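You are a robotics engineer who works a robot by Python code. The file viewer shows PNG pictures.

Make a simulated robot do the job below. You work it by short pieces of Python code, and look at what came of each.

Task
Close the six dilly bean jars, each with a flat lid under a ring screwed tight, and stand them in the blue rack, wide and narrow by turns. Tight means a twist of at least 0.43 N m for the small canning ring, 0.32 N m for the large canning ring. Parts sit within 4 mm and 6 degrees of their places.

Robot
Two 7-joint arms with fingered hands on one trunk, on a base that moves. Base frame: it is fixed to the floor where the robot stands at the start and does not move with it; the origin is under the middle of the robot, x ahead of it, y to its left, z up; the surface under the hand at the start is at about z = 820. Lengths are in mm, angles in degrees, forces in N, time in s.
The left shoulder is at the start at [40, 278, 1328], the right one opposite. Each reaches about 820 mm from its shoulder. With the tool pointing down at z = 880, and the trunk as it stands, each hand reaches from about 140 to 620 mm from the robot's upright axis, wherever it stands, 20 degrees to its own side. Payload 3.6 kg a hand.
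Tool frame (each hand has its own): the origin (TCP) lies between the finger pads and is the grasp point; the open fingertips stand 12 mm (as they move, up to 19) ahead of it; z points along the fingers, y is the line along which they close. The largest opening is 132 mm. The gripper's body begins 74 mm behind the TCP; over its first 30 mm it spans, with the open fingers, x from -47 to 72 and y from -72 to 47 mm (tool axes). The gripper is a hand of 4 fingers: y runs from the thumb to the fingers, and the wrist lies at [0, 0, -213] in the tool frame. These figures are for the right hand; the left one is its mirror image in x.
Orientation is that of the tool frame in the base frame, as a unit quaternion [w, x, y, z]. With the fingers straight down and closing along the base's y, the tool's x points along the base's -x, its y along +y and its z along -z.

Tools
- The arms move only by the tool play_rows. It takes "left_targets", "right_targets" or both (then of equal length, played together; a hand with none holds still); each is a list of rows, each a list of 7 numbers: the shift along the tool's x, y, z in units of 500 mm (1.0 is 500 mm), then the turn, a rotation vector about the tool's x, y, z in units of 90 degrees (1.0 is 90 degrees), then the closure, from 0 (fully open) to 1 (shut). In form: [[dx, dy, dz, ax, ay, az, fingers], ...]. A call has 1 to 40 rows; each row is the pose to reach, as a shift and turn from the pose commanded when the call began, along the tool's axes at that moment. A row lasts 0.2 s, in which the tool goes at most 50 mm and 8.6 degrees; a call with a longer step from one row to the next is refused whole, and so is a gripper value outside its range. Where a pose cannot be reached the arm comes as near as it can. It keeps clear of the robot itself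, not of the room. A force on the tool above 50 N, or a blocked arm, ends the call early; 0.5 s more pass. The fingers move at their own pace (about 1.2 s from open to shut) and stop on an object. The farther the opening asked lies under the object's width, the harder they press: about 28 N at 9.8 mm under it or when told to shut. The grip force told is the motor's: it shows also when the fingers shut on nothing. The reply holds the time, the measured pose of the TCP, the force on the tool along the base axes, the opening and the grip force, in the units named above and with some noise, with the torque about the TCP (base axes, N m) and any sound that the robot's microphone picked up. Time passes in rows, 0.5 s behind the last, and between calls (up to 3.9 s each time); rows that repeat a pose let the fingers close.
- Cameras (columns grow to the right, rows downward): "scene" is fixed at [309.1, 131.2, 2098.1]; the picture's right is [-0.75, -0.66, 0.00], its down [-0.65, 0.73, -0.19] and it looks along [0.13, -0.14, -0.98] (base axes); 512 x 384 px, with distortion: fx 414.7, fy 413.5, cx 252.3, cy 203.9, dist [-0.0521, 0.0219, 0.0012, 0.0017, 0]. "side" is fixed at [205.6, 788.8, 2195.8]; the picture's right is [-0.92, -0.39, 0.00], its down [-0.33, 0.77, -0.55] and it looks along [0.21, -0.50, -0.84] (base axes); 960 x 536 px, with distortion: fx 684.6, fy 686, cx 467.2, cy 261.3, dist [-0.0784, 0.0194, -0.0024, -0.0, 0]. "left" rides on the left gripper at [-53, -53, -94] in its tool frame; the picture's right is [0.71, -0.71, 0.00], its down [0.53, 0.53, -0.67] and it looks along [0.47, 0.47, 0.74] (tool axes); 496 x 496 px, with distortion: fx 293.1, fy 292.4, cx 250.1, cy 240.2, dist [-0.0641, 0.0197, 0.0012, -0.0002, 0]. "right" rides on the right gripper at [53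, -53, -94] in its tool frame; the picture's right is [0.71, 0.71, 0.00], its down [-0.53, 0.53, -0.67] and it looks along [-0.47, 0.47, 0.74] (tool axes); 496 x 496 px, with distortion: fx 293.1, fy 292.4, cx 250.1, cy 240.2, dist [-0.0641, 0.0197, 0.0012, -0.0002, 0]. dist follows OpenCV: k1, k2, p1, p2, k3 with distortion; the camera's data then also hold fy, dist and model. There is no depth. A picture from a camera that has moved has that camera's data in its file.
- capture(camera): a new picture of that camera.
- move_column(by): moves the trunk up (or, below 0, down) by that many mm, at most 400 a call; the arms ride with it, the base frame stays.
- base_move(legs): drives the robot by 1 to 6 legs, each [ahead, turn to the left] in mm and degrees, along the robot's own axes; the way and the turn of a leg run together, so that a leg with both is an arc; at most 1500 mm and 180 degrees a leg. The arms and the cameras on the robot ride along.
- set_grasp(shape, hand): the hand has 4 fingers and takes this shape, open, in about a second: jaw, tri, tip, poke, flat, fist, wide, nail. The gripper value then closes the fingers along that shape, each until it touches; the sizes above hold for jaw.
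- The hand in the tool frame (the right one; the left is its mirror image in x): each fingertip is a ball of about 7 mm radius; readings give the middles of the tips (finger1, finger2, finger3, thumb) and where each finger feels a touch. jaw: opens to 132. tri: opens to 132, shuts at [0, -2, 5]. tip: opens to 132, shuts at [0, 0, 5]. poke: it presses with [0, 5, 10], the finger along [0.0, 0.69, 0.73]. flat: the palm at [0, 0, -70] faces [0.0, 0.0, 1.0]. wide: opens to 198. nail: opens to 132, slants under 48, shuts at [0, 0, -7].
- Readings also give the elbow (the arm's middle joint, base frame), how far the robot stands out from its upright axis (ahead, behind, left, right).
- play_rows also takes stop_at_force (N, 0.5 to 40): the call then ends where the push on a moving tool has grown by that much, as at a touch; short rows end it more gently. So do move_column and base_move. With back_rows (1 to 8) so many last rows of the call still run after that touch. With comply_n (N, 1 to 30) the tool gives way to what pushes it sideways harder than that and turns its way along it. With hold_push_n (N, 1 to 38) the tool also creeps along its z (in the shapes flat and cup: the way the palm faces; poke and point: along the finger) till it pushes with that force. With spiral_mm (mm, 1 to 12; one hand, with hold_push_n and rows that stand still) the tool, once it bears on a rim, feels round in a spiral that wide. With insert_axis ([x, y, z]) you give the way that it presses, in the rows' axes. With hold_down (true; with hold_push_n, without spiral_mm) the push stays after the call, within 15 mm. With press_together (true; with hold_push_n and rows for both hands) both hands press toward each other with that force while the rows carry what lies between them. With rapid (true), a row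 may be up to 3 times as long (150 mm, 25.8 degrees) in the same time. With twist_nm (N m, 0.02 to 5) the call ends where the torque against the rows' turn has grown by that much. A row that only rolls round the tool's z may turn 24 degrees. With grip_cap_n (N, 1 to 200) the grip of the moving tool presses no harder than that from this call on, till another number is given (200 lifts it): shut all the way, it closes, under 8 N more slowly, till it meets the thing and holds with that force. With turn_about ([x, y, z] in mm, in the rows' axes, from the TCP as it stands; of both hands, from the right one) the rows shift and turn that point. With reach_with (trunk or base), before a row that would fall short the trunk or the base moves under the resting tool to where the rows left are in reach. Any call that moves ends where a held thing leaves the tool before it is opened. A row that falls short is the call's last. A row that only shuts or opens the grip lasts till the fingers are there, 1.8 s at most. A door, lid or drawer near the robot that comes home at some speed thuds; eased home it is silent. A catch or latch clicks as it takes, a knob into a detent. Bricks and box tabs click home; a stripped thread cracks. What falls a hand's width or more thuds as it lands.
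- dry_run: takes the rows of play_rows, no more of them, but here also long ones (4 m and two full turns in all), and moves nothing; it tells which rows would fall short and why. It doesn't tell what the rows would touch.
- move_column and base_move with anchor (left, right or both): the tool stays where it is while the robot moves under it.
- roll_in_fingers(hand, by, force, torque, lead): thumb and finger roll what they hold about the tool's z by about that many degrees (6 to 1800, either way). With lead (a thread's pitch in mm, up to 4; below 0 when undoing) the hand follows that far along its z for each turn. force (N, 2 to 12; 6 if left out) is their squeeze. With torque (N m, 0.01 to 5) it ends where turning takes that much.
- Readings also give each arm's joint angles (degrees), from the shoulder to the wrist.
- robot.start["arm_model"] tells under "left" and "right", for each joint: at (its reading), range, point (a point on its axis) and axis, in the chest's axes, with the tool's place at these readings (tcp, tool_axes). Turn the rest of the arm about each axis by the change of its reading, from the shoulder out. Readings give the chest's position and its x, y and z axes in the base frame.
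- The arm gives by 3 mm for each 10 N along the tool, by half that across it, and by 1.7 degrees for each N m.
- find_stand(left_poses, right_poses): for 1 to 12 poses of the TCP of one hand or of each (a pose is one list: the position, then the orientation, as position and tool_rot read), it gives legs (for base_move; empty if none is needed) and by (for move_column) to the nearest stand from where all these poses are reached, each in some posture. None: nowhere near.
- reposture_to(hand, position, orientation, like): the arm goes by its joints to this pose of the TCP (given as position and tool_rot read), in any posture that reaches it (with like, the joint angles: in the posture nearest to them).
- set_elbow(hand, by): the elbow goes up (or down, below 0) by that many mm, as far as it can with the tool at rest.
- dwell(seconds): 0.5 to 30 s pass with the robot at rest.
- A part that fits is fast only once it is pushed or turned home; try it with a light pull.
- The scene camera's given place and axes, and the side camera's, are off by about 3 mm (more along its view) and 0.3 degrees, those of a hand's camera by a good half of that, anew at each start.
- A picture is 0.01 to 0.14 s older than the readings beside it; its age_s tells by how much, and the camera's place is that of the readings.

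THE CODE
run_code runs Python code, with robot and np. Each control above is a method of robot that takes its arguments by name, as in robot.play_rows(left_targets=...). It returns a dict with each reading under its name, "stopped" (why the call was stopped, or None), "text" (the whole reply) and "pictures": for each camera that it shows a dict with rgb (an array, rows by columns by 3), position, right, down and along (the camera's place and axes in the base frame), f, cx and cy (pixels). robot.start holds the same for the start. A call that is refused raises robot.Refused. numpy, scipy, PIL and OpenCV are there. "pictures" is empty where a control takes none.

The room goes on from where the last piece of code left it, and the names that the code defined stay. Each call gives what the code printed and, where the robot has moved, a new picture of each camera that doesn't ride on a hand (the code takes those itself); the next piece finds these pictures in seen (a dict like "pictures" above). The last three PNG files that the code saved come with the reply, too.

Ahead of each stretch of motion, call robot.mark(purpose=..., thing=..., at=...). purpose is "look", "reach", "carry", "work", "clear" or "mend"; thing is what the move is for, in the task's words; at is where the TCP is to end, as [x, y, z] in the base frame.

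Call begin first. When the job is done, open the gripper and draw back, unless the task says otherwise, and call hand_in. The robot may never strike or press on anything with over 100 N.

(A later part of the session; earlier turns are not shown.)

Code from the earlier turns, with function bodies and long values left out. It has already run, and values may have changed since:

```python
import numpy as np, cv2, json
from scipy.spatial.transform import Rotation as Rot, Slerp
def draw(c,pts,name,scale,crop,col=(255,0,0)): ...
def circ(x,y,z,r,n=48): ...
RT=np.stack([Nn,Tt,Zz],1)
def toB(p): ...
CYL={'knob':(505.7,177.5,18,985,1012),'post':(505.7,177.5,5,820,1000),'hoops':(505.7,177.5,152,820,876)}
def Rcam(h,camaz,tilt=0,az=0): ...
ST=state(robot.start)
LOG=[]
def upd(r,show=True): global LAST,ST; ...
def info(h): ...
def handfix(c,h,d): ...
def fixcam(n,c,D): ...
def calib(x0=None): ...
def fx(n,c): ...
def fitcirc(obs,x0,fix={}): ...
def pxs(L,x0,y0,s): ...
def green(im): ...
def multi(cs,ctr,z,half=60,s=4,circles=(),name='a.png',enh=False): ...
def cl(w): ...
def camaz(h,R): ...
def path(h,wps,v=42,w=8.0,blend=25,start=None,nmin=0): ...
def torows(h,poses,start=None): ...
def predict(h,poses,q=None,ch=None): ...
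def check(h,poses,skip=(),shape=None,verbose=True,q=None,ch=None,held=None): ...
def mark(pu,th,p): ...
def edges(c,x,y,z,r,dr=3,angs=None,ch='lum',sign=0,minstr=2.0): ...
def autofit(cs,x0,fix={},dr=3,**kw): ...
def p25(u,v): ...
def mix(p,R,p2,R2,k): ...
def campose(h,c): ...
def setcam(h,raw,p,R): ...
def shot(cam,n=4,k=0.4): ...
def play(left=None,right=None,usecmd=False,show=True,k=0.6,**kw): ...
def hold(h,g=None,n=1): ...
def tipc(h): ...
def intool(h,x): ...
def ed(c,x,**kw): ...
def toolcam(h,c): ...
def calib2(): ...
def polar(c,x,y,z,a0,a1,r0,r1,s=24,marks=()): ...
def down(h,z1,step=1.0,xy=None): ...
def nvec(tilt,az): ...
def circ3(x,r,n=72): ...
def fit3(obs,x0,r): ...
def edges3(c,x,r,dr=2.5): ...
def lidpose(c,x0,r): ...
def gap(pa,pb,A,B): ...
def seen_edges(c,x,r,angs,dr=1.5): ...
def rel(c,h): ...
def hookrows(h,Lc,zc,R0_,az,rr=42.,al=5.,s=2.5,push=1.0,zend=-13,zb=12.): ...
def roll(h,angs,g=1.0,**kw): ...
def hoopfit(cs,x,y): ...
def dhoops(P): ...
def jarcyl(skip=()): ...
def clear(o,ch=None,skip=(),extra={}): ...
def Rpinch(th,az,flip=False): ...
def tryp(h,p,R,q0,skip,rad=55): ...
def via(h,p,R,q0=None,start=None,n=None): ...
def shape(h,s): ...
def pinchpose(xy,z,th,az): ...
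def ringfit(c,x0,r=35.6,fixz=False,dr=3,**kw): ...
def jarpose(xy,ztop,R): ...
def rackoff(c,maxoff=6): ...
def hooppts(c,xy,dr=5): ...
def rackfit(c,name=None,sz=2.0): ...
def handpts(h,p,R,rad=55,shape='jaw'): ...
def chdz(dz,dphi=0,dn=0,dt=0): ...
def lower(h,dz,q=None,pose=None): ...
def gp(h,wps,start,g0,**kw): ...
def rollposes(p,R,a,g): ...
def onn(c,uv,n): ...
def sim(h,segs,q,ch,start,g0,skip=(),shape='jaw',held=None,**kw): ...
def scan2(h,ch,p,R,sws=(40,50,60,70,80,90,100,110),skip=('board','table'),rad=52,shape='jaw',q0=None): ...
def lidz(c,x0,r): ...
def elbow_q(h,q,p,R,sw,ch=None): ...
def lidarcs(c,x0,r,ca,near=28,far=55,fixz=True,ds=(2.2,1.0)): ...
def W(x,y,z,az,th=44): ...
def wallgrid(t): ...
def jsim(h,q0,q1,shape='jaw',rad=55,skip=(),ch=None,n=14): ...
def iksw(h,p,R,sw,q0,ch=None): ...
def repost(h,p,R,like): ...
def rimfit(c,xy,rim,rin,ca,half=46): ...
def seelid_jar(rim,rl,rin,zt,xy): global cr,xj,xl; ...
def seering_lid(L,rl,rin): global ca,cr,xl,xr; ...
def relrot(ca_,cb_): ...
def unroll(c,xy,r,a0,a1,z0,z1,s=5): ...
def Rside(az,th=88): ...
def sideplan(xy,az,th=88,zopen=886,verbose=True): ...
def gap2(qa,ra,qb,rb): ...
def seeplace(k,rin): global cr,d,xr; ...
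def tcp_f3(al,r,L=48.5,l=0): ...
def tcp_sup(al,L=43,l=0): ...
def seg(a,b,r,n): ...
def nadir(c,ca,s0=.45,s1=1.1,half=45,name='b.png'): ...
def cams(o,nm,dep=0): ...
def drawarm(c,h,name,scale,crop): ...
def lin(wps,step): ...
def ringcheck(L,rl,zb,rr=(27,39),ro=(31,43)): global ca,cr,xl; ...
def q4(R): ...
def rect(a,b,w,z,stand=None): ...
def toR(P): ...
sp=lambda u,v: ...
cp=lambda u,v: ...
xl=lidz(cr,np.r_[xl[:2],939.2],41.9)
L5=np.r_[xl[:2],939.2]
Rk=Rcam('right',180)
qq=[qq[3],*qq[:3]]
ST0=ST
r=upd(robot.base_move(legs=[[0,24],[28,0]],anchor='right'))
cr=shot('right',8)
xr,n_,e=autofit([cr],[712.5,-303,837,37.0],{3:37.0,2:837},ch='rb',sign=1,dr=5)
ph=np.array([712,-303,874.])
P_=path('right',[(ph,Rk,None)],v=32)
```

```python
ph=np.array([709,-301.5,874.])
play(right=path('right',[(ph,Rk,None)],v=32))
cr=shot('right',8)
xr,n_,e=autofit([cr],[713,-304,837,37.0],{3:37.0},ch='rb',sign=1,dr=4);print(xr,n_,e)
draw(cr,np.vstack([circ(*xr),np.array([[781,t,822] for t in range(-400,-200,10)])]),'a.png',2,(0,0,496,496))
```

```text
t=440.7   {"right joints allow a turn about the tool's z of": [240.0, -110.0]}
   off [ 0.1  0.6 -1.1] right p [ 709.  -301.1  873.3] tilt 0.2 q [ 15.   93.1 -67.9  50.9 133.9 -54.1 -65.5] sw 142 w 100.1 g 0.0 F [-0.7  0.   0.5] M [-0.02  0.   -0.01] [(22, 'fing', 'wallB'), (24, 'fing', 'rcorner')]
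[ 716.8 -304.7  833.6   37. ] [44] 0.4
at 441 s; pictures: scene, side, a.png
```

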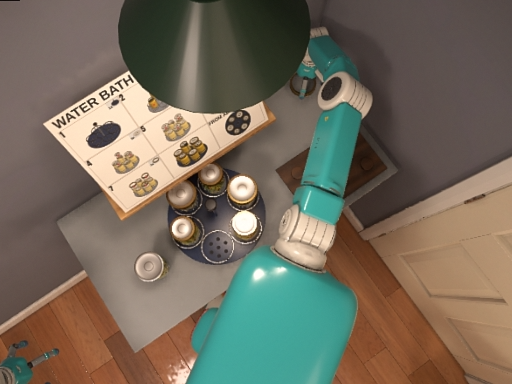

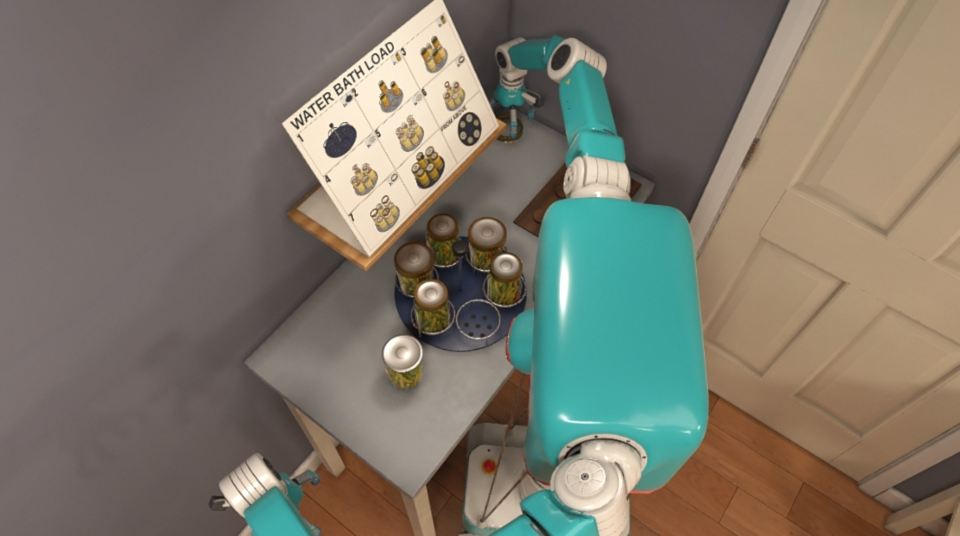

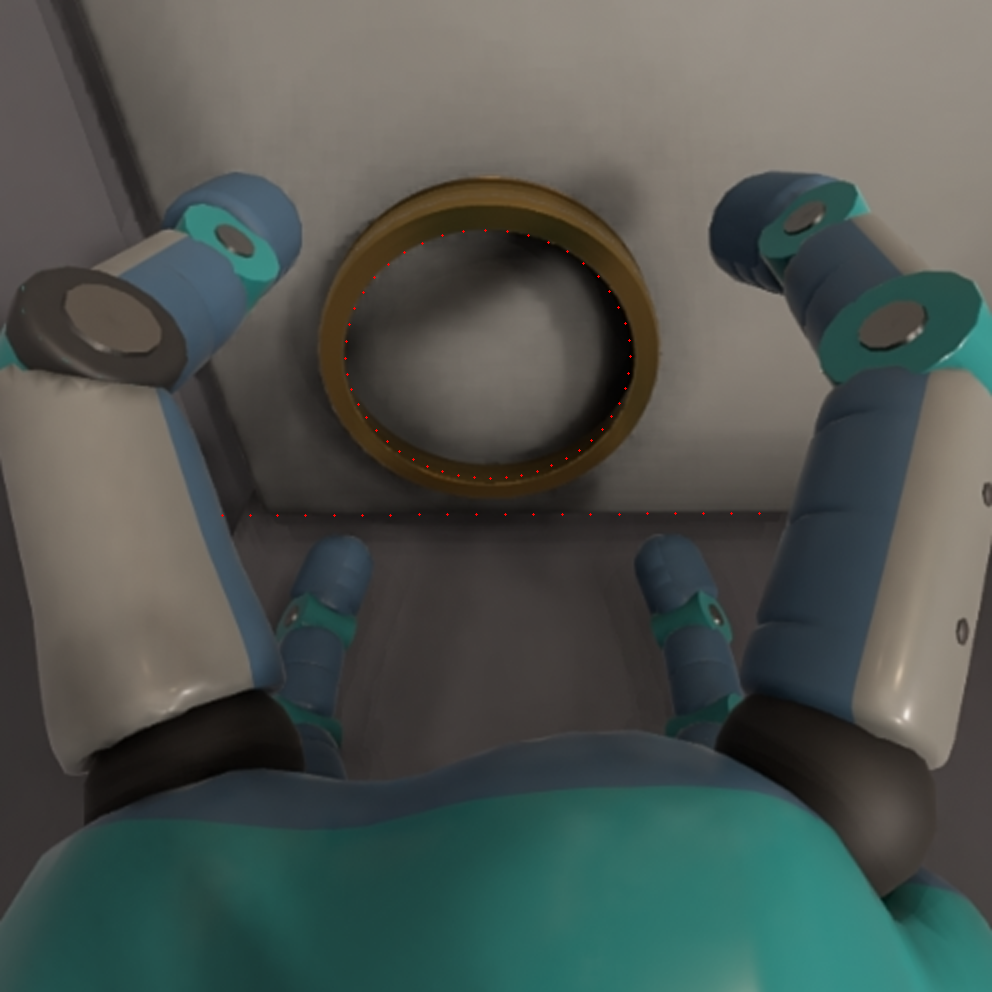

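```python
print([ (np.round(s['right']['p'],1),round(s['right']['w'],1)) for s in LOG if s['right']['p'][2]<845 and s['right']['g']>15])
for z in (835,837,839):
    x2,n_,e=autofit([cr],[*xr[:2],z,37.0],{2:z},ch='rb',sign=1,dr=3);print(z,x2,n_,e)
x2,n_,e=autofit([cr],[714,-304,838,37.0],{3:37.0,2:838},ch='rb',sign=1,dr=3);print(x2,n_,e)
draw(cr,np.vstack([circ(*x2),circ(x2[0],x2[1],837,43.5),circ(x2[0],x2[1],822,44)]),'a.png',5,(145,75,345,265))
```

```text
[(array([624.7, -46.1, 834.9]), 64.8), (array([ 580.9, -310.3,  834.1]), 65.0), (array([ 588.1, -189.1,  835.4]), 80.0), (array([721.1, 171.6, 834.8]), 64.8)]
835 [ 717.5 -305.   835.    37.7] [53] 0.6
837 [ 716.3 -304.9  837.    37.1] [55] 0.7
839 [ 715.  -304.9  839.    36.5] [56] 0.6
[ 715.7 -305.   838.    37. ] [56] 0.55
at 441 s; pictures: a.png
```

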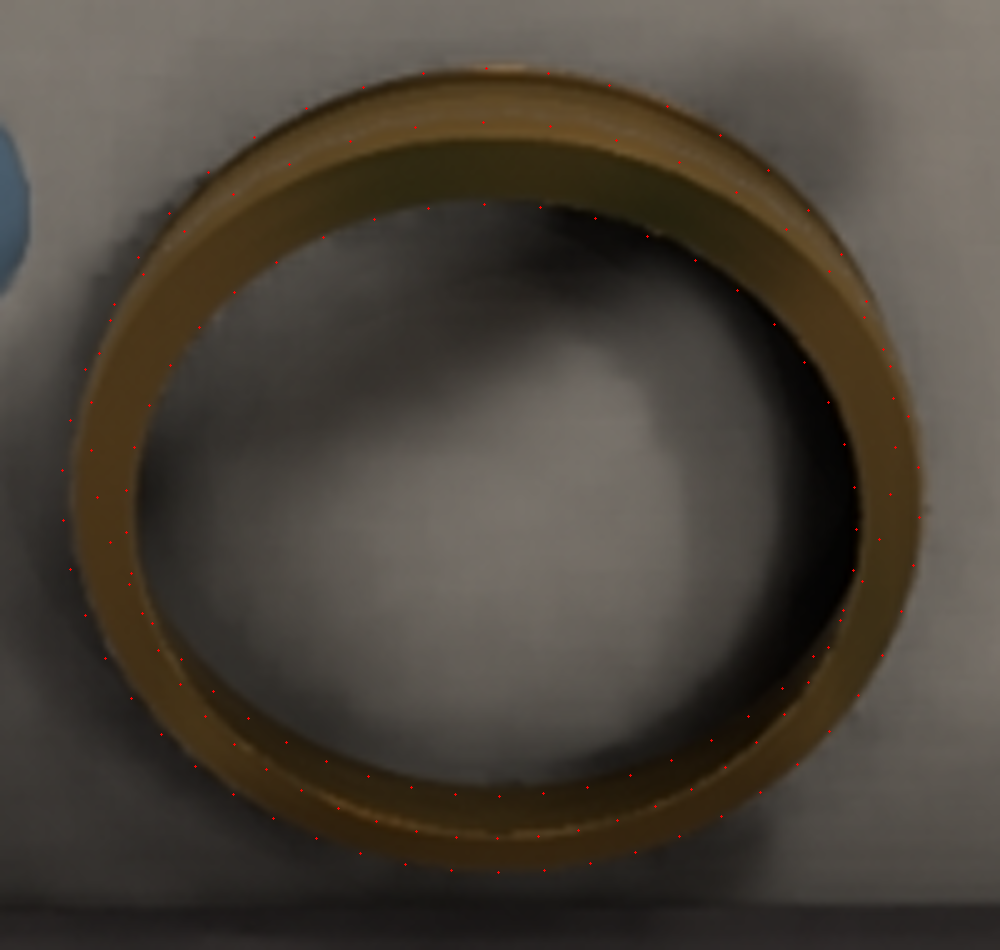

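```python
pg=np.array([715.0,-304.3,836.0])
mark('reach','large canning ring',pg)
play(right=path('right',[([714.8,-304.2,852],Rk,None),(pg,Rk,None)],v=14,blend=6))
cr=shot('right',8)
x2,n_,e=autofit([cr],[715.3,-304.3,838,37.0],{3:37.0},ch='rb',sign=1,dr=3);print(x2,n_,e,intool('right',x2))
draw(cr,np.vstack([circ(*x2)]),'a.png',3,(80,60,420,380))
```

```text
t=442.1   {"right joints allow a turn about the tool's z of": [250.0, -100.0]}
   off [1.4 0.1 0.4] right p [ 715.8 -304.2  836.2] tilt 0.2 q [ 16.3  84.9 -67.4  40.3 131.7 -55.2 -68.2] sw 139 w 100.1 g 0.0 F [-0.5 -0.1  0.3] M [-0.01 -0.02  0.03] [(3, 'fing', 'rcorner'), (4, 'fing', 'table')]
[ 715.9 -303.9  837.    37. ] [55] 0.95 [ 0.3  0.9 -0.4]
at 442 s; pictures: scene, side, a.png
```

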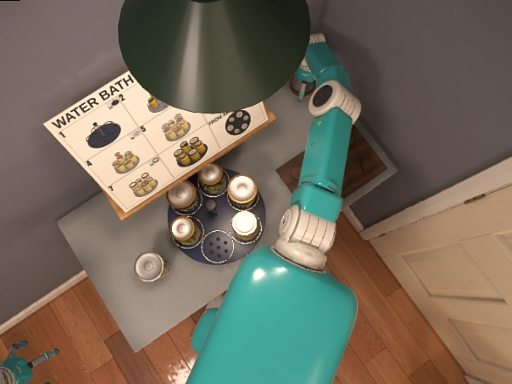

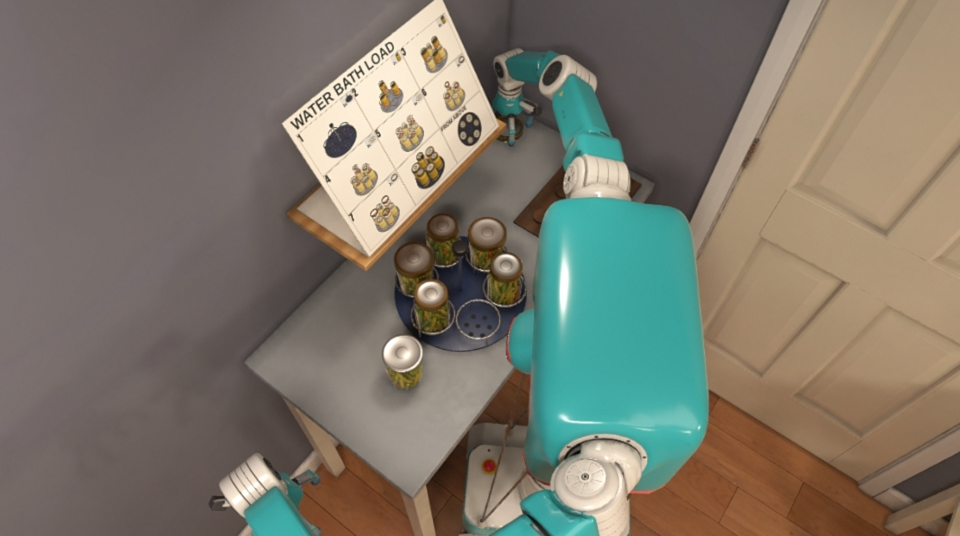

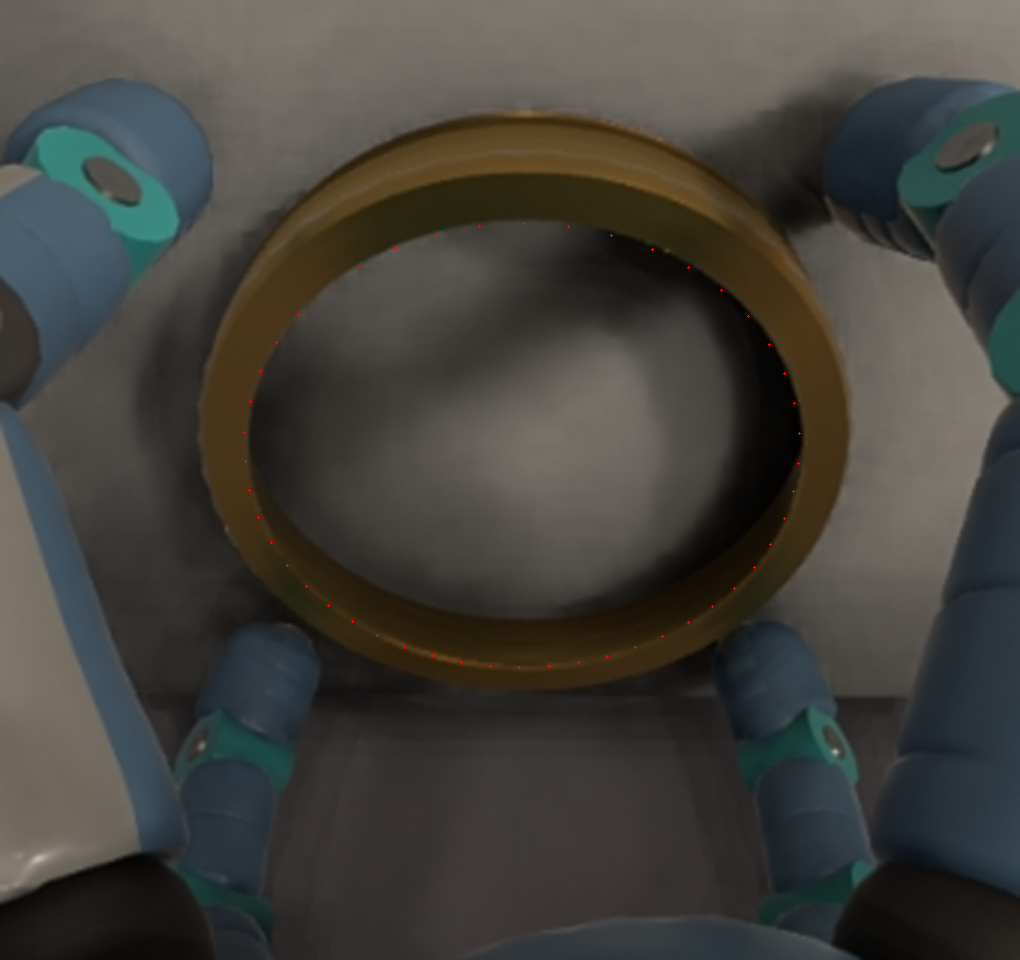

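```python
p=ST['right']['p']+[0,0,-1.];R=ST['right']['R']
play(right=[(p,R,cl(94)),(p,R,cl(86)),(p,R,1.)],grip_cap_n=200)
cr=shot('right',8)
x2,n_,e=autofit([cr],[*x2[:3],37.0],{3:37.0},ch='rb',sign=1,dr=3);print(x2,n_,e,intool('right',x2));print(ST['right']['tips'])
draw(cr,np.vstack([circ(*x2)]),'a.png',3,(80,60,420,380))
```

```text
t=443.5   {'left_mean force': [-0.05, -0.16, -0.46], 'right_mean force': [0.1, -0.1, -0.19], 'right_touch': [[44.1, 0.5, 4.9], [-0.5, 43.7, 5.3], [-42.8, 0.2, 4.9], [0.5, -44.3, 5.0]], "right joints allow a turn about the tool's z of": [250.0, -100.0]}
   off [-1.  -1.1 -0.1] right p [ 714.9 -305.5  835.5] tilt 0.4 q [ 16.2  84.7 -67.4  40.1 131.8 -55.2 -68.3] sw 139 w 79.9 g 28.0 F [-0.5  0.1  0.1] M [-0.01 -0.   -0.01] [(-6, 'fing', 'rcorner'), (2, 'fing', 'table')]
[ 714.9 -305.2  837.7   37. ] [58] 1.1 [ 0.2  0.2 -2.3]
[[ 48.    0.4   4.4]
 [  0.1  47.    5.6]
 [-46.5   0.7   4.9]
 [ -0.4 -47.    5. ]]
at 444 s; pictures: scene, side, a.png
```

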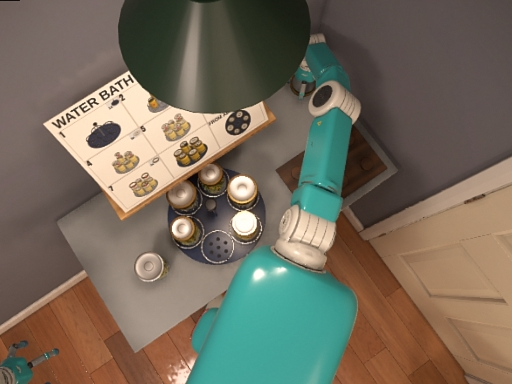

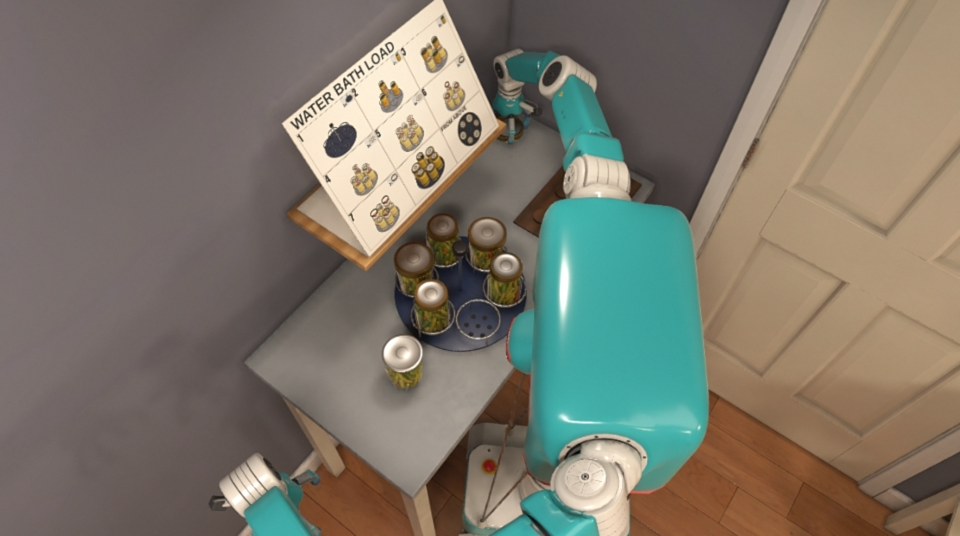

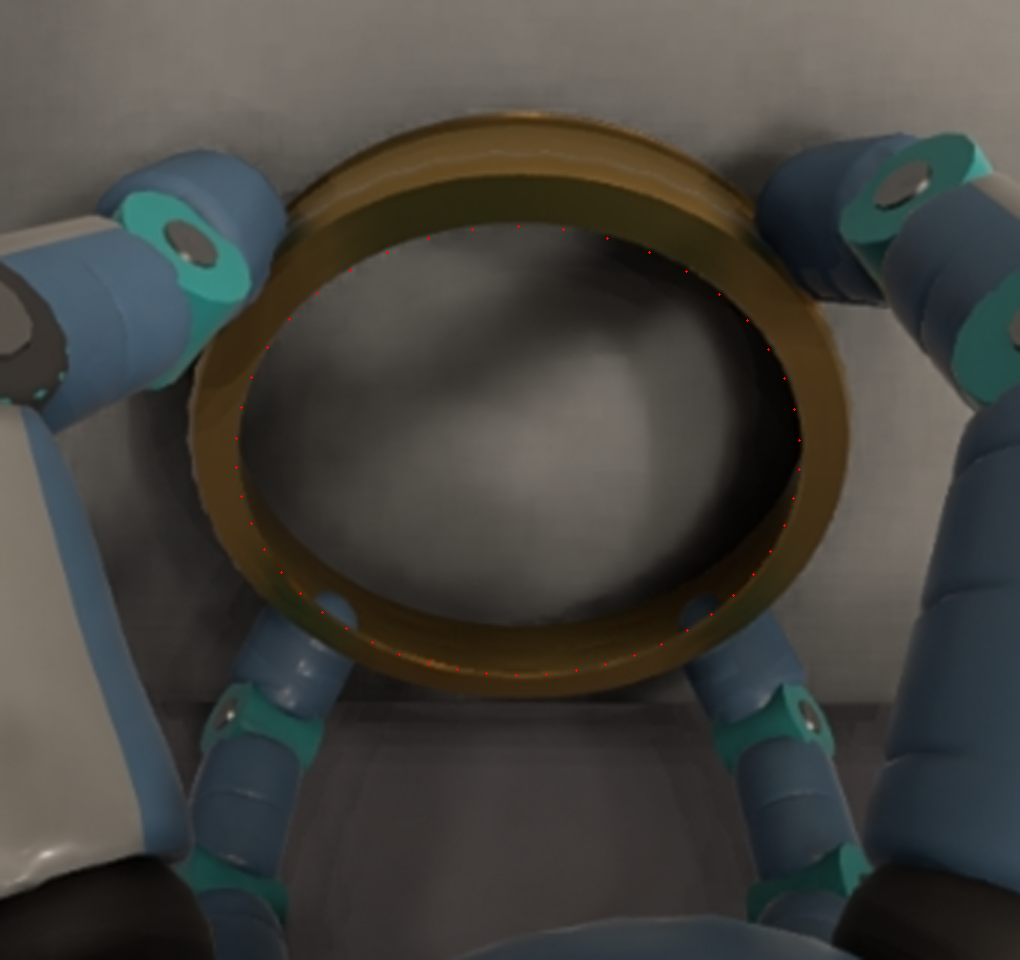

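```python
CYL.pop('rcorner',None)
p=ST['right']['p']
for pm,cz in (([600,-220,900.],200),([540,-180,930.],225),([500,-140,960.],235)):
    pm=np.array(pm);Rm_=Rcam('right',cz)
    RB=path('right',[(p+[-3,2,22],None,None),([670,-272,880],Rcam('right',180),None),(pm,Rm_,None)],v=38,blend=12)
    B=check('right',RB,held=(44,-14,3));q=B[-1][0]
    for a,x in ((0,-28),(-8,-28),(-16,-28),(-23.5,-28)):
        ch_=chdz(0,a,x*np.cos(np.radians(0)),x*np.sin(np.radians(0)))
        pr=check('right',[(pm,Rm_,1.)],q=q,ch=ch_);q=pr[-1][0]
    print()
print(ST0['stand'],ST['stand'],LAST['robot x, y, heading'])
```

```text
right 6 rows; end q [  4.5 116.4 -70.5 100.1 128.9 -27.9 -65.3] sw 157 lim 31 err 0.000 [(17, ('fing', 'table'), 0), (25, ('body', 'wallB'), 0), (25, ('wrist', 'wallB'), 0), (27, ('held', 'wallB'), 0), (36, ('fing', 'wallB'), 0)]
right 1 rows; end q [  6.1 113.3 -67.4  94.4 127.2 -33.3 -64. ] sw 152 lim 34 err 0.000 [(66, ('fing', 'table'), 0), (92, ('fing', 'board'), 0), (105, ('fore', 'shelf'), 0), (105, ('wrist', 'shelf'), 0), (109, ('body', 'shelf'), 0)]
right 1 rows; end q [ 14.  103.4 -56.3  90.8 107.5 -48.2 -51.6] sw 132 lim 44 err 0.000 [(66, ('fing', 'table'), 0), (80, ('elbow', 'wallR'), 0), (88, ('fore0', 'wallR'), 0), (92, ('fing', 'board'), 0), (94, ('upper', 'wallR'), 0)]
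right 1 rows; end q [ 26.3  90.2 -52.2  85.1  94.6 -62.8 -48.4] sw 112 lim 52 err 0.000 [(66, ('elbow', 'wallR'), 0), (66, ('fing', 'table'), 0), (72, ('fore0', 'wallR'), 0), (73, ('upper', 'wallR'), 0), (82, ('fore', 'wallR'), 0)]
right 1 rows; end q [ 38.   77.3 -52.7  77.6  86.6 -72.3 -49.7] sw 99 lim 43 err 0.000 [(66, ('fing', 'table'), 0), (73, ('fore0', 'wallR'), 0), (74, ('upper', 'wallR'), 0), (75, ('elbow', 'wallR'), 0), (83, ('fore', 'wallR'), 0)]

right 10 rows; end q [  1.9 127.4 -72.3 119.5 121.1 -18.1 -79.2] sw 163 lim 20 err 0.000 [(16, ('fing', 'table'), 0), (24, ('body', 'wallB'), 0), (24, ('wrist', 'wallB'), 0), (26, ('held', 'wallB'), 0), (36, ('fing', 'wallB'), 0)]
right 1 rows; end q [  3.3 125.  -69.1 114.6 121.9 -23.4 -79. ] sw 159 lim 22 err 0.000 [(62, ('wrist', 'shelf'), 0), (71, ('body', 'shelf'), 0), (80, ('wrist', 'chart'), 0), (82, ('fore', 'shelf'), 0), (91, ('body', 'chart'), 0)]
right 1 rows; end q [  1.5 116.5 -49.5 111.2 106.3 -38.3 -65.2] sw 142 lim 31 err 0.000 [(59, ('wrist', 'shelf'), 0), (71, ('body', 'shelf'), 0), (78, ('wrist', 'chart'), 0), (88, ('fore', 'shelf'), 0), (89, ('elbow', 'wallR'), 0)]
right 1 rows; end q [  9.6 100.  -37.3 106.2  92.5 -60.  -60.1] sw 116 lim 38 err 0.000 [(49, ('elbow', 'wallR'), 0), (59, ('upper', 'wallR'), 0), (59, ('wrist', 'shelf'), 0), (63, ('fore0', 'wallR'), 0), (71, ('body', 'shelf'), 0)]
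right 1 rows; end q [ 23.8  84.2 -37.4 100.3  83.1 -75.9 -61.2] sw 97 lim 39 err 0.000 [(49, ('upper', 'wallR'), 0), (51, ('elbow', 'wallR'), 0), (53, ('fore0', 'wallR'), 0), (59, ('wrist', 'shelf'), 0), (64, ('elbow', 'casing'), 0)]

right 11 rows; end q [ -1.9 136.7 -69.8 133.5 110.7 -12.4 -75.2] sw 168 lim 10 err 0.000 [(16, ('fing', 'table'), 0), (25, ('body', 'wallB'), 0), (25, ('wrist', 'wallB'), 0), (26, ('held', 'wallB'), 0), (36, ('fing', 'wallB'), 0)]
right 1 rows; end q [  1.6 134.1 -67.8 128.9 113.9 -18.5 -77. ] sw 162 lim 13 err 0.000 [(58, ('body', 'shelf'), 0), (63, ('wrist', 'shelf'), 0), (76, ('body', 'chart'), 0), (76, ('wrist', 'chart'), 0), (88, ('fore', 'shelf'), 0)]
right 1 rows; end q [ -3.4 127.2 -46.2 125.4 105.  -31.4 -65.9] sw 149 lim 19 err 0.000 [(58, ('body', 'shelf'), 0), (68, ('wrist', 'shelf'), 0), (76, ('body', 'chart'), 0), (82, ('wrist', 'chart'), 0), (91, ('fing', 'shelf'), 0)]
right 1 rows; end q [ -3.6 108.3 -24.3 119.9  93.2 -56.9 -59.8] sw 121 lim 24 err 0.000 [(52, ('elbow', 'wallR'), 0), (58, ('body', 'shelf'), 0), (64, ('upper', 'wallR'), 0), (68, ('fore0', 'wallR'), 0), (68, ('wrist', 'shelf'), 0)]
right 1 rows; end q [ 15.1  85.8 -25.1 114.6  82.  -81.4 -60.9] sw 93 lim 29 err 0.000 [(41, ('upper', 'wallR'), 0), (43, ('elbow', 'wallR'), 0), (45, ('fore0', 'wallR'), 0), (48, ('elbow', 'casing'), 0), (50, ('upper', 'casing'), 0)]

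(np.float64(90.08422118694538), np.float64(276.0271781784205), 8.15, -71.39999999999986) (np.float64(119.48024852474492), np.float64(273.0753013592866), 31.650000000000002, -68.69999999999982) [182.2, 235.9, 17.6]
at 444 s; pictures: none, as the robot has not moved
```

```python
pm=np.array([600,-220,900.]);Rm_=Rcam('right',200)
mark('carry','large canning ring',[471,418,957])
play(right=path('right',[(p+[-3,2,22],None,None),([670,-272,880],Rcam('right',180),None),(pm,Rm_,None)],v=38,blend=12))
r=upd(robot.base_move(legs=[[-28,0],[0,-23.5]],anchor='right'))
print(ST['stand']);info('right');info('left')
```

```text
t=445.2   {'right_touch': [[44.1, -0.2, 5.1], [-0.5, 43.7, 5.0], [-43.2, 0.3, 4.0], [-0.4, -44.5, 4.6]], "right joints allow a turn about the tool's z of": [260.0, -110.0]}
   off [ 2.3 -0.7 -1.4] right p [ 601.4 -220.4  899.2] tilt 0.2 q [  3.1 116.1 -68.9  99.4 129.9 -28.4 -66.1] sw 157 w 79.8 g 27.4 F [0.2 0.5 0.5] M [ 0.    0.02 -0.01] [(65, 'fing', 'table'), (70, 'fing', 'board')]
t=450.6   {'right_touch': [[43.9, 0.1, 4.7], [-0.1, 44.5, 4.5], [-43.4, 0.2, 5.5], [-0.2, -44.0, 5.6]]}
(np.float64(97.98818036943001), np.float64(287.2827292196453), 7.65, -69.69999999999982)
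right p [ 600.5 -223.6  898.1] tilt 0.1 q [ 40.8  78.3 -57.2  76.   89.4 -70.5 -51.8] sw 102 w 79.5 g 28.0 F [-0.8  0.5  0.8] M [ 0.   -0.01  0.03] [(66, 'fing', 'table'), (70, 'fing', 'board')]
left p [ 570.4  604.4 1009.2] tilt 4.5 q [ 76.4  56.5 -74.7  87.9 -85.6  80.5  12.8] sw 95 w 103.9 g 0.0 F [ 0.  -0.2 -0.6] M [ 0.03 -0.   -0.02] [(116, 'cam', 'wallB'), (121, 'fing', 'J5')]
at 451 s; pictures: scene, side
```

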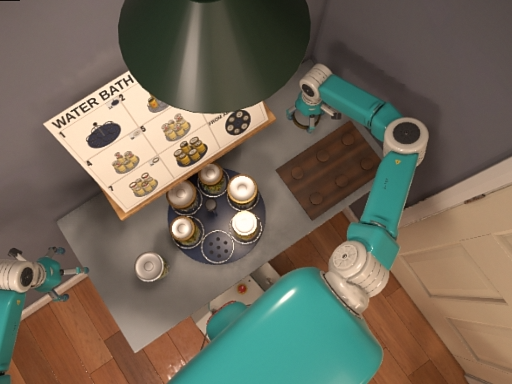

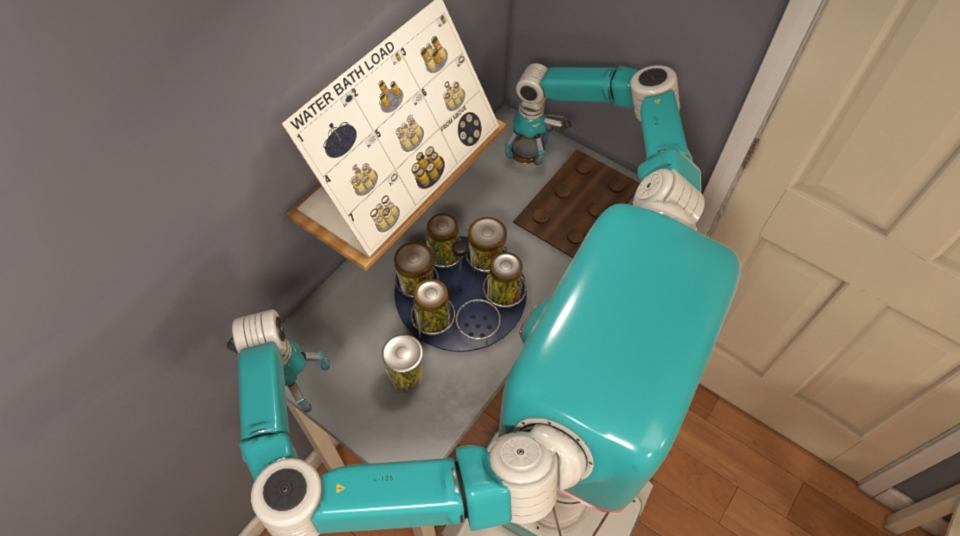

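```python
RB=path('right',[([490,-125,975],Rcam('right',235),None),([428,30,984],Rcam('right',275),None),([402,180,984],Rcam('right',315),None),([418,325,990],Rcam('right',352),None),([466,412,985],Rcam('right',380),None),([L5[0]+.4,L5[1],962],Rcam('right',385),None)],v=40,blend=16)
B=check('right',RB,held=(44,-14,3))
for (q,e),(p_,R,g) in list(zip(B,RB))[::3]: print(np.round(p_),np.round(q))
print(robot.dry_run(right_targets=torows('right',RB))['text'])
```

```text
right 25 rows; end q [  81.1    5.   -74.2   76.4   77.8  -87.7 -156.7] sw 82 lim 4 err 0.000 [(4, ('held', 'J5'), 24), (6, ('fing', 'J5'), 24), (12, ('held', 'J4'), 10), (14, ('fing', 'J4'), 11), (19, ('held', 'J1'), 18)]
[ 589. -214.  906.] [ 40.  81. -57.  81.  89. -70. -52.]
[ 517. -149.  956.] [ 38.  93. -55. 110.  89. -70. -56.]
[467. -67. 978.] [ 41.  92. -54. 129.  85. -74. -59.]
[431.  24. 984.] [ 48.  78. -56. 139.  79. -85. -60.]
[414. 113. 984.] [ 57.  59. -62. 139.  77. -94. -66.]
[405. 203. 985.] [ 65.  40. -67. 131.  76. -97. -79.]
[415. 295. 989.] [  73.   25.  -70.  114.   77.  -96. -101.]
[445. 375. 987.] [  79.   13.  -72.   93.   78.  -92. -132.]
[471. 418. 962.] [  81.    5.  -74.   76.   78.  -88. -157.]
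every row is in reach
right fingertips at the last pose, as now bent (base frame): [[598.0, 264.0, 957.0], [533.0, 252.0, 957.0], [521.0, 316.0, 957.0], [585.0, 329.0, 957.0]]
at 451 s; pictures: scene, side
```

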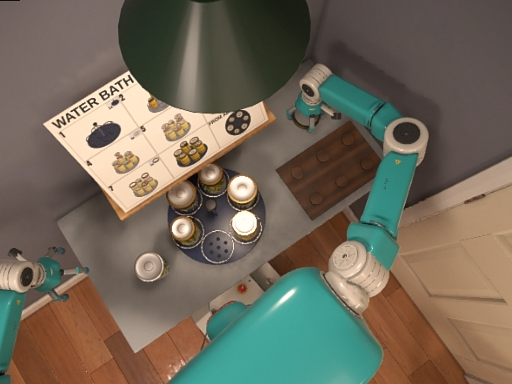

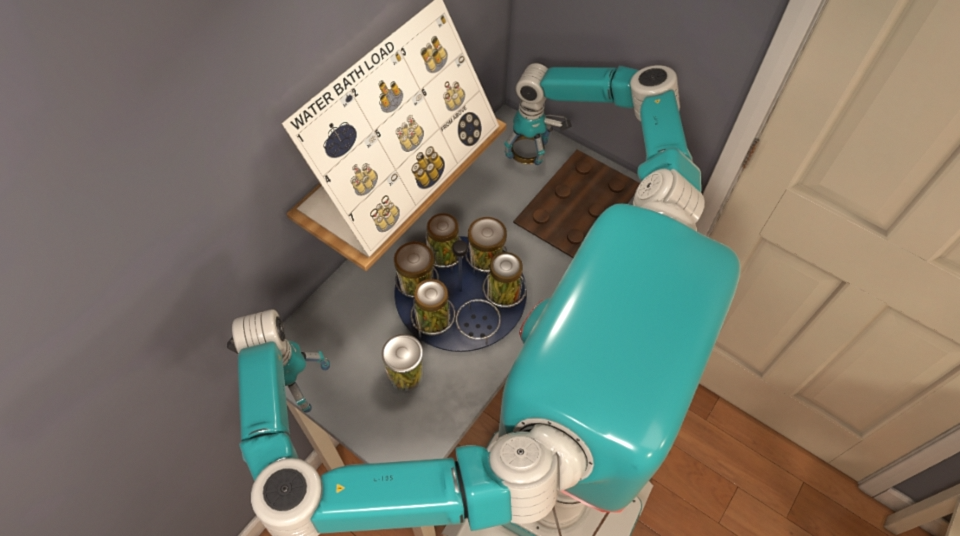

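```python
play(right=RB)
ringcheck(L5,41.9,13.3,rr=(34,48),ro=(38,52))
x2,n_,e=autofit([cr],[*(ST['right']['p']+[0,0,2.3]),37.0],{3:37.0},ch='rb',sign=1,dr=3);print('ring',x2,n_,e,intool('right',x2))
draw(cr,np.vstack([circ(*x2),circ(*xl)]),'a.png',3,(80,60,420,380))
```

```text
t=456.1   {'right_touch': [[44.9, -0.9, 4.8], [-0.1, 42.9, 4.7], [-42.4, -0.4, 4.9], [0.0, -44.4, 4.7]], "right joints allow a turn about the tool's z of": [300.0, -10.0]}
   off [ 1.  -0.1  2.5] right p [471.4 418.1 963.5] tilt 0.1 q [  81.2    5.2  -74.2   76.4   78.   -87.5 -156.8] sw 83 w 79.5 g 28.3 F [-0.3  0.4 -0.5] M [-0.01  0.03  0.01] [(10, 'fing', 'J5'), (57, 'fore0', 'shelf')]
tcp [471.2 417.6 963.5]
[470.8 417.2 939.2  41.9] [-0.9 -0.3 -0.5 -0.8 -1.2  0.4  0.4  0.3  0.6  0.3 -0.2 -0.2  0.3  0.3  0.2 -0.3  0.  -0.2 -0.3 -0.3 -0.1 -0.5 -0.3 -0.8  1.4  0.   0. ]
button [(array([470.9, 416.9, 939.9,  10.6]), [49], 0.2), (array([470.7, 417.2, 939.9,  13.9]), [52], 0.2)]
ring [471.5 417.3 964.9  37. ] [53] 0.2 [ 0.4  0.2 -1.4]
at 456 s; pictures: scene, side, b.png, c.png, a.png
```

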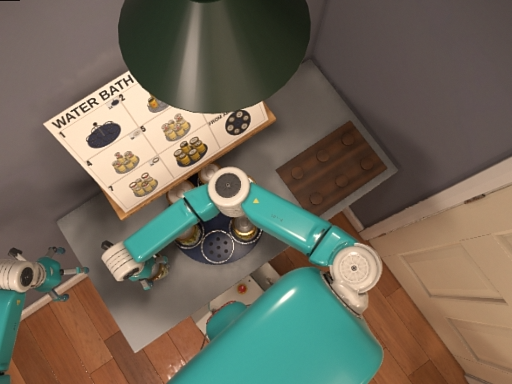

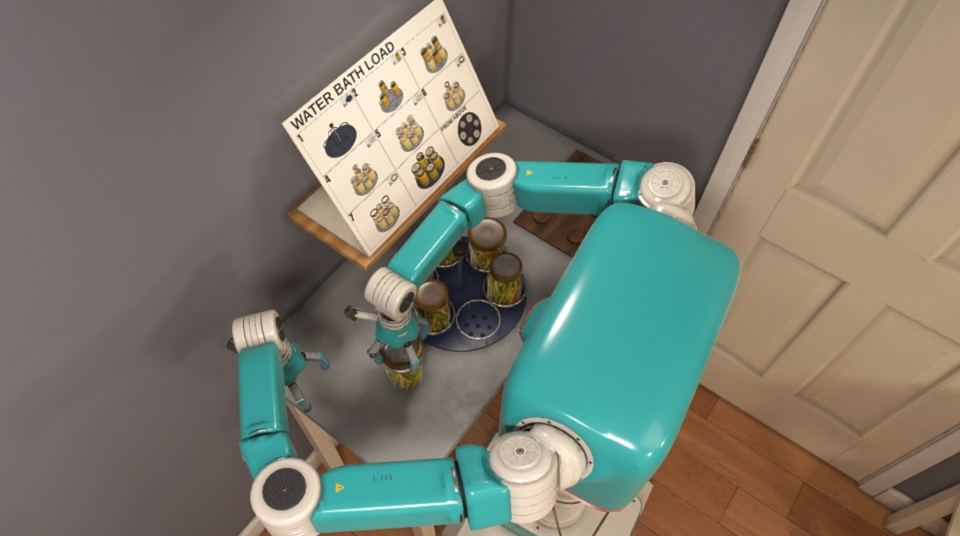

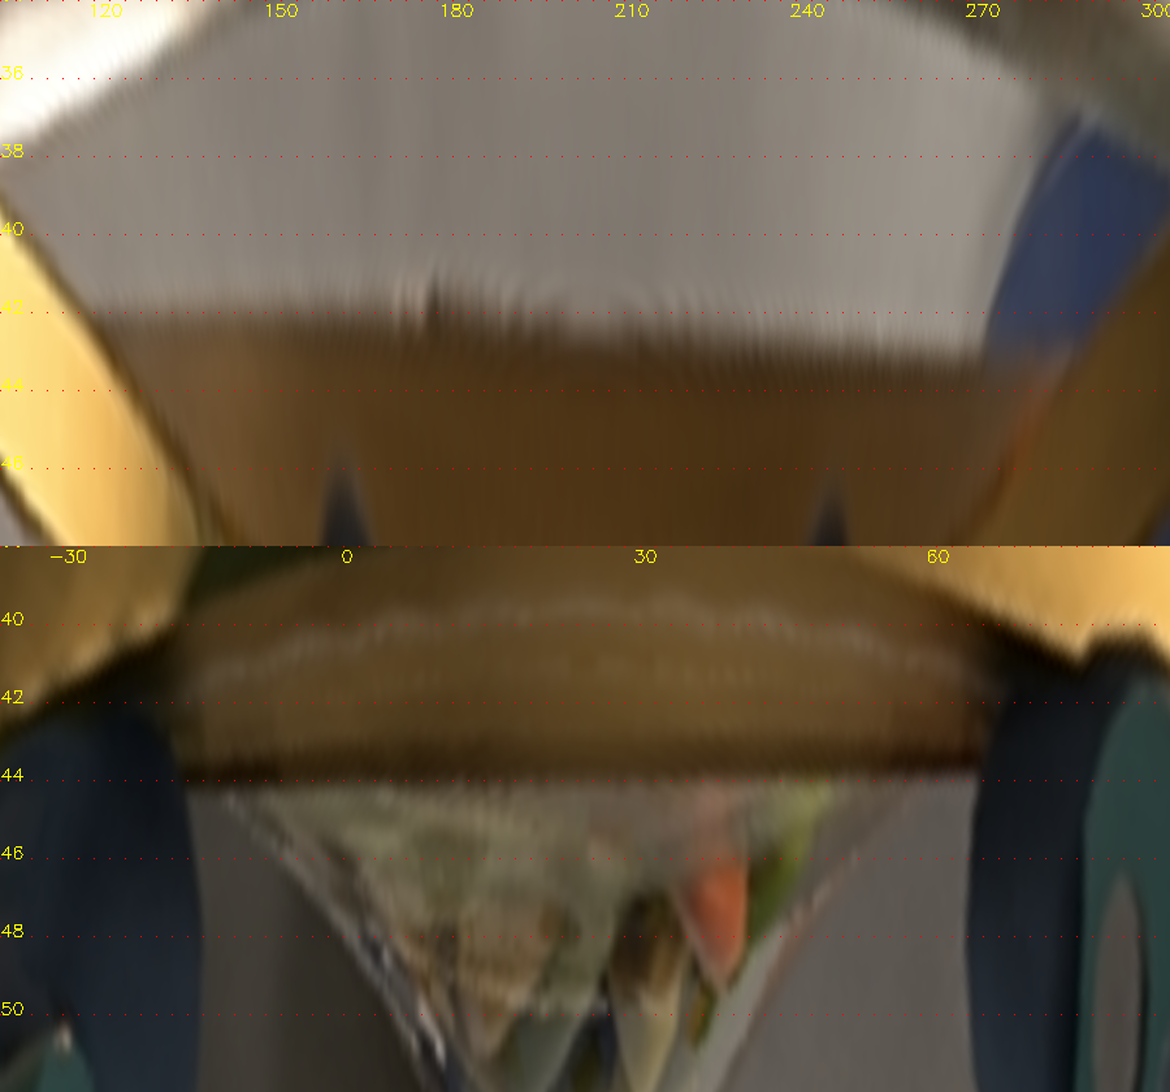

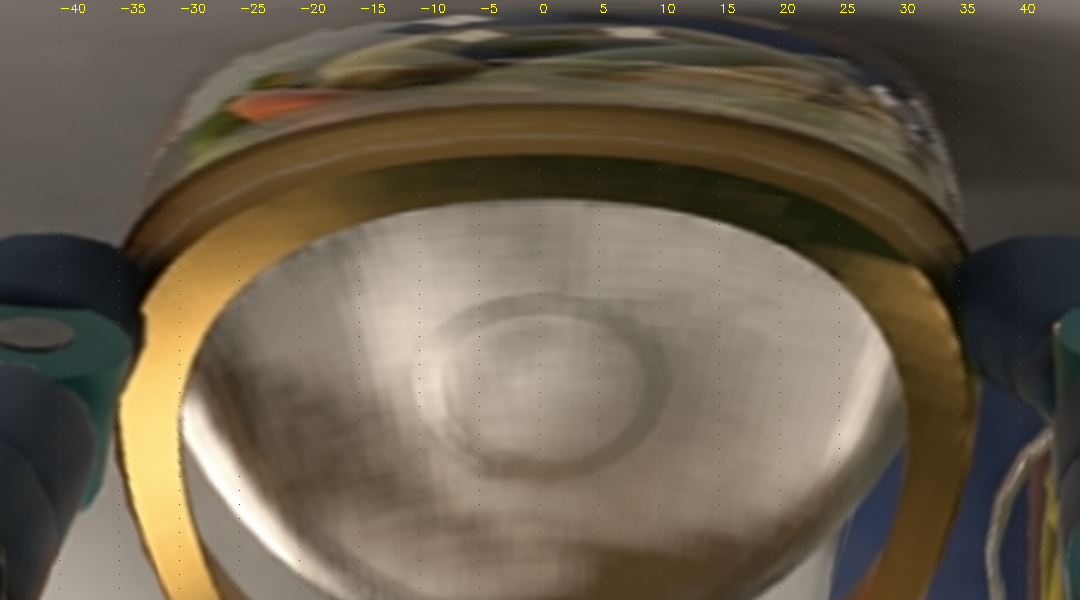

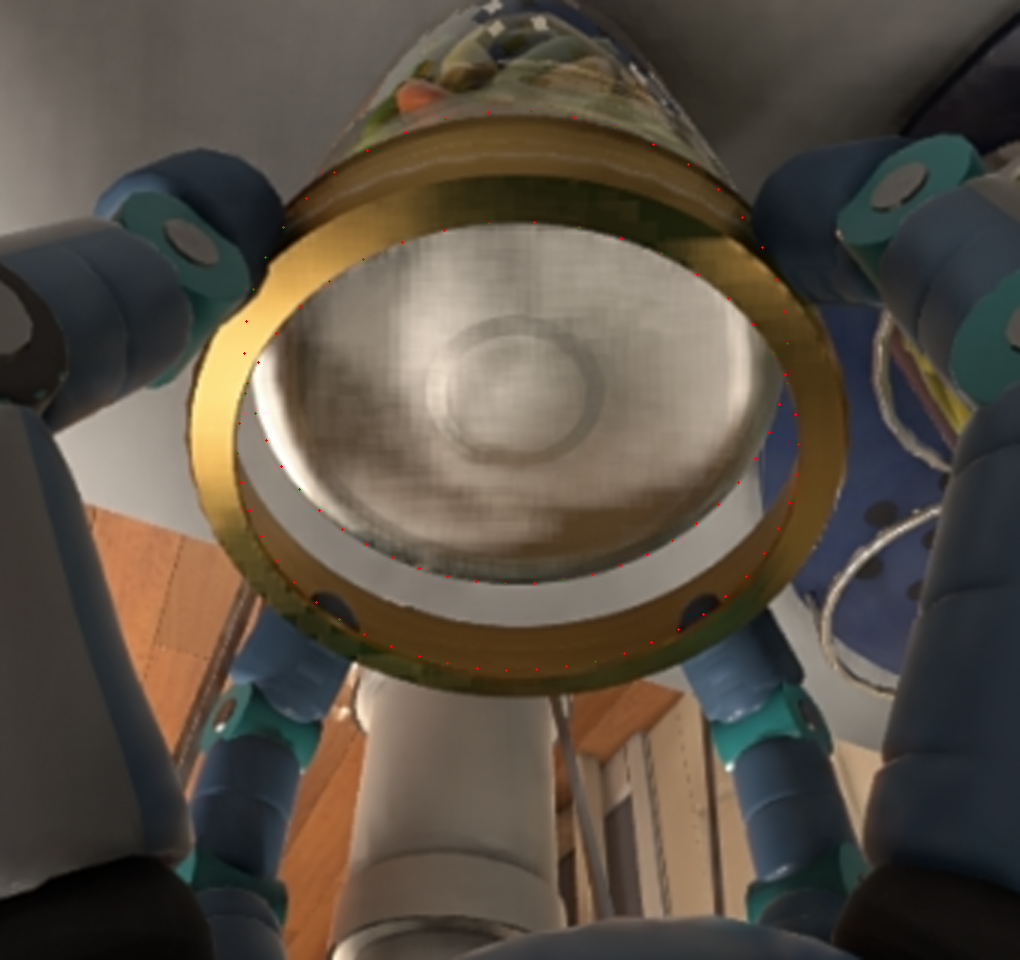

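```python
p=ST['right']['p'].copy();R=Rcam('right',385);xy=p[:2]+[-.3,-.3]
zs=np.r_[960.5,957.5,955.3,np.arange(953.8,939,-1.3)]
mark('carry','large canning ring',[*xy,942])
play(right=[(np.r_[xy,z],R,1.) for z in zs],stop_at_force=7)
ringcheck(L5,41.9,13.3,rr=(34,48),ro=(38,52))
x2,n_,e=autofit([cr],[*(ST['right']['p']+[0,0,2.3]),37.0],{3:37.0},ch='rb',sign=1,dr=3);print('ring',x2,n_,e,intool('right',x2))
draw(cr,np.vstack([circ(*x2),circ(*xl)]),'a.png',3,(80,60,420,380))
```

```text
t=458.3 STOP: stopped in row 8 (right hand): the force on the tool changed by as much as was asked; the commanded pose now lies on the row's line, as far along as the tool got {'right_touch': [[43.7, 0.3, 5.5], [0.7, 43.3, 5.4], [-42.9, -0.2, 5.7], [-0.2, -43.4, 4.6]], "right joints allow a turn about the tool's z of": [290.0, -10.0], 'stopped in row 8 (right hand)': "the force on the tool changed by as much as was asked; the commanded pose now lies on the row's line, as far along as the tool got"}
   off [-0.5 -0.9 12.8] right p [470.4 416.4 952.3] tilt 0.7 q [  80.     4.9  -74.8   75.8   77.5  -86.7 -157.3] sw 82 w 79.4 g 28.1 F [-0.4  0.5  3.8] M [0.03 0.11 0.01] [(-1, 'fing', 'J5'), (54, 'fore0', 'shelf')]
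tcp [470.1 416.7 952.5]
[470.9 417.9 939.2  41.9] [ 1.4  1.4  1.4  1.4  0.1  0.5  1.  -0.3 -1.2 -1.2  0.7 -0.9 -1.2 -1.3 -1.3  0.3  1.2 -0.3  1.1  1.1  1.1  0.2 -0.3  0.4  0.7  0.   0. ]
button [(array([470. , 418. , 939.9,  11.3]), [31], 2.15), (array([470.9, 417.1, 939.9,  14.4]), [30], 1.2)]
ring [470.2 416.2 953.1  37. ] [55] 0.7 [ 0.2  0.4 -0.6]
at 458 s; pictures: scene, side, b.png, c.png, a.png
```

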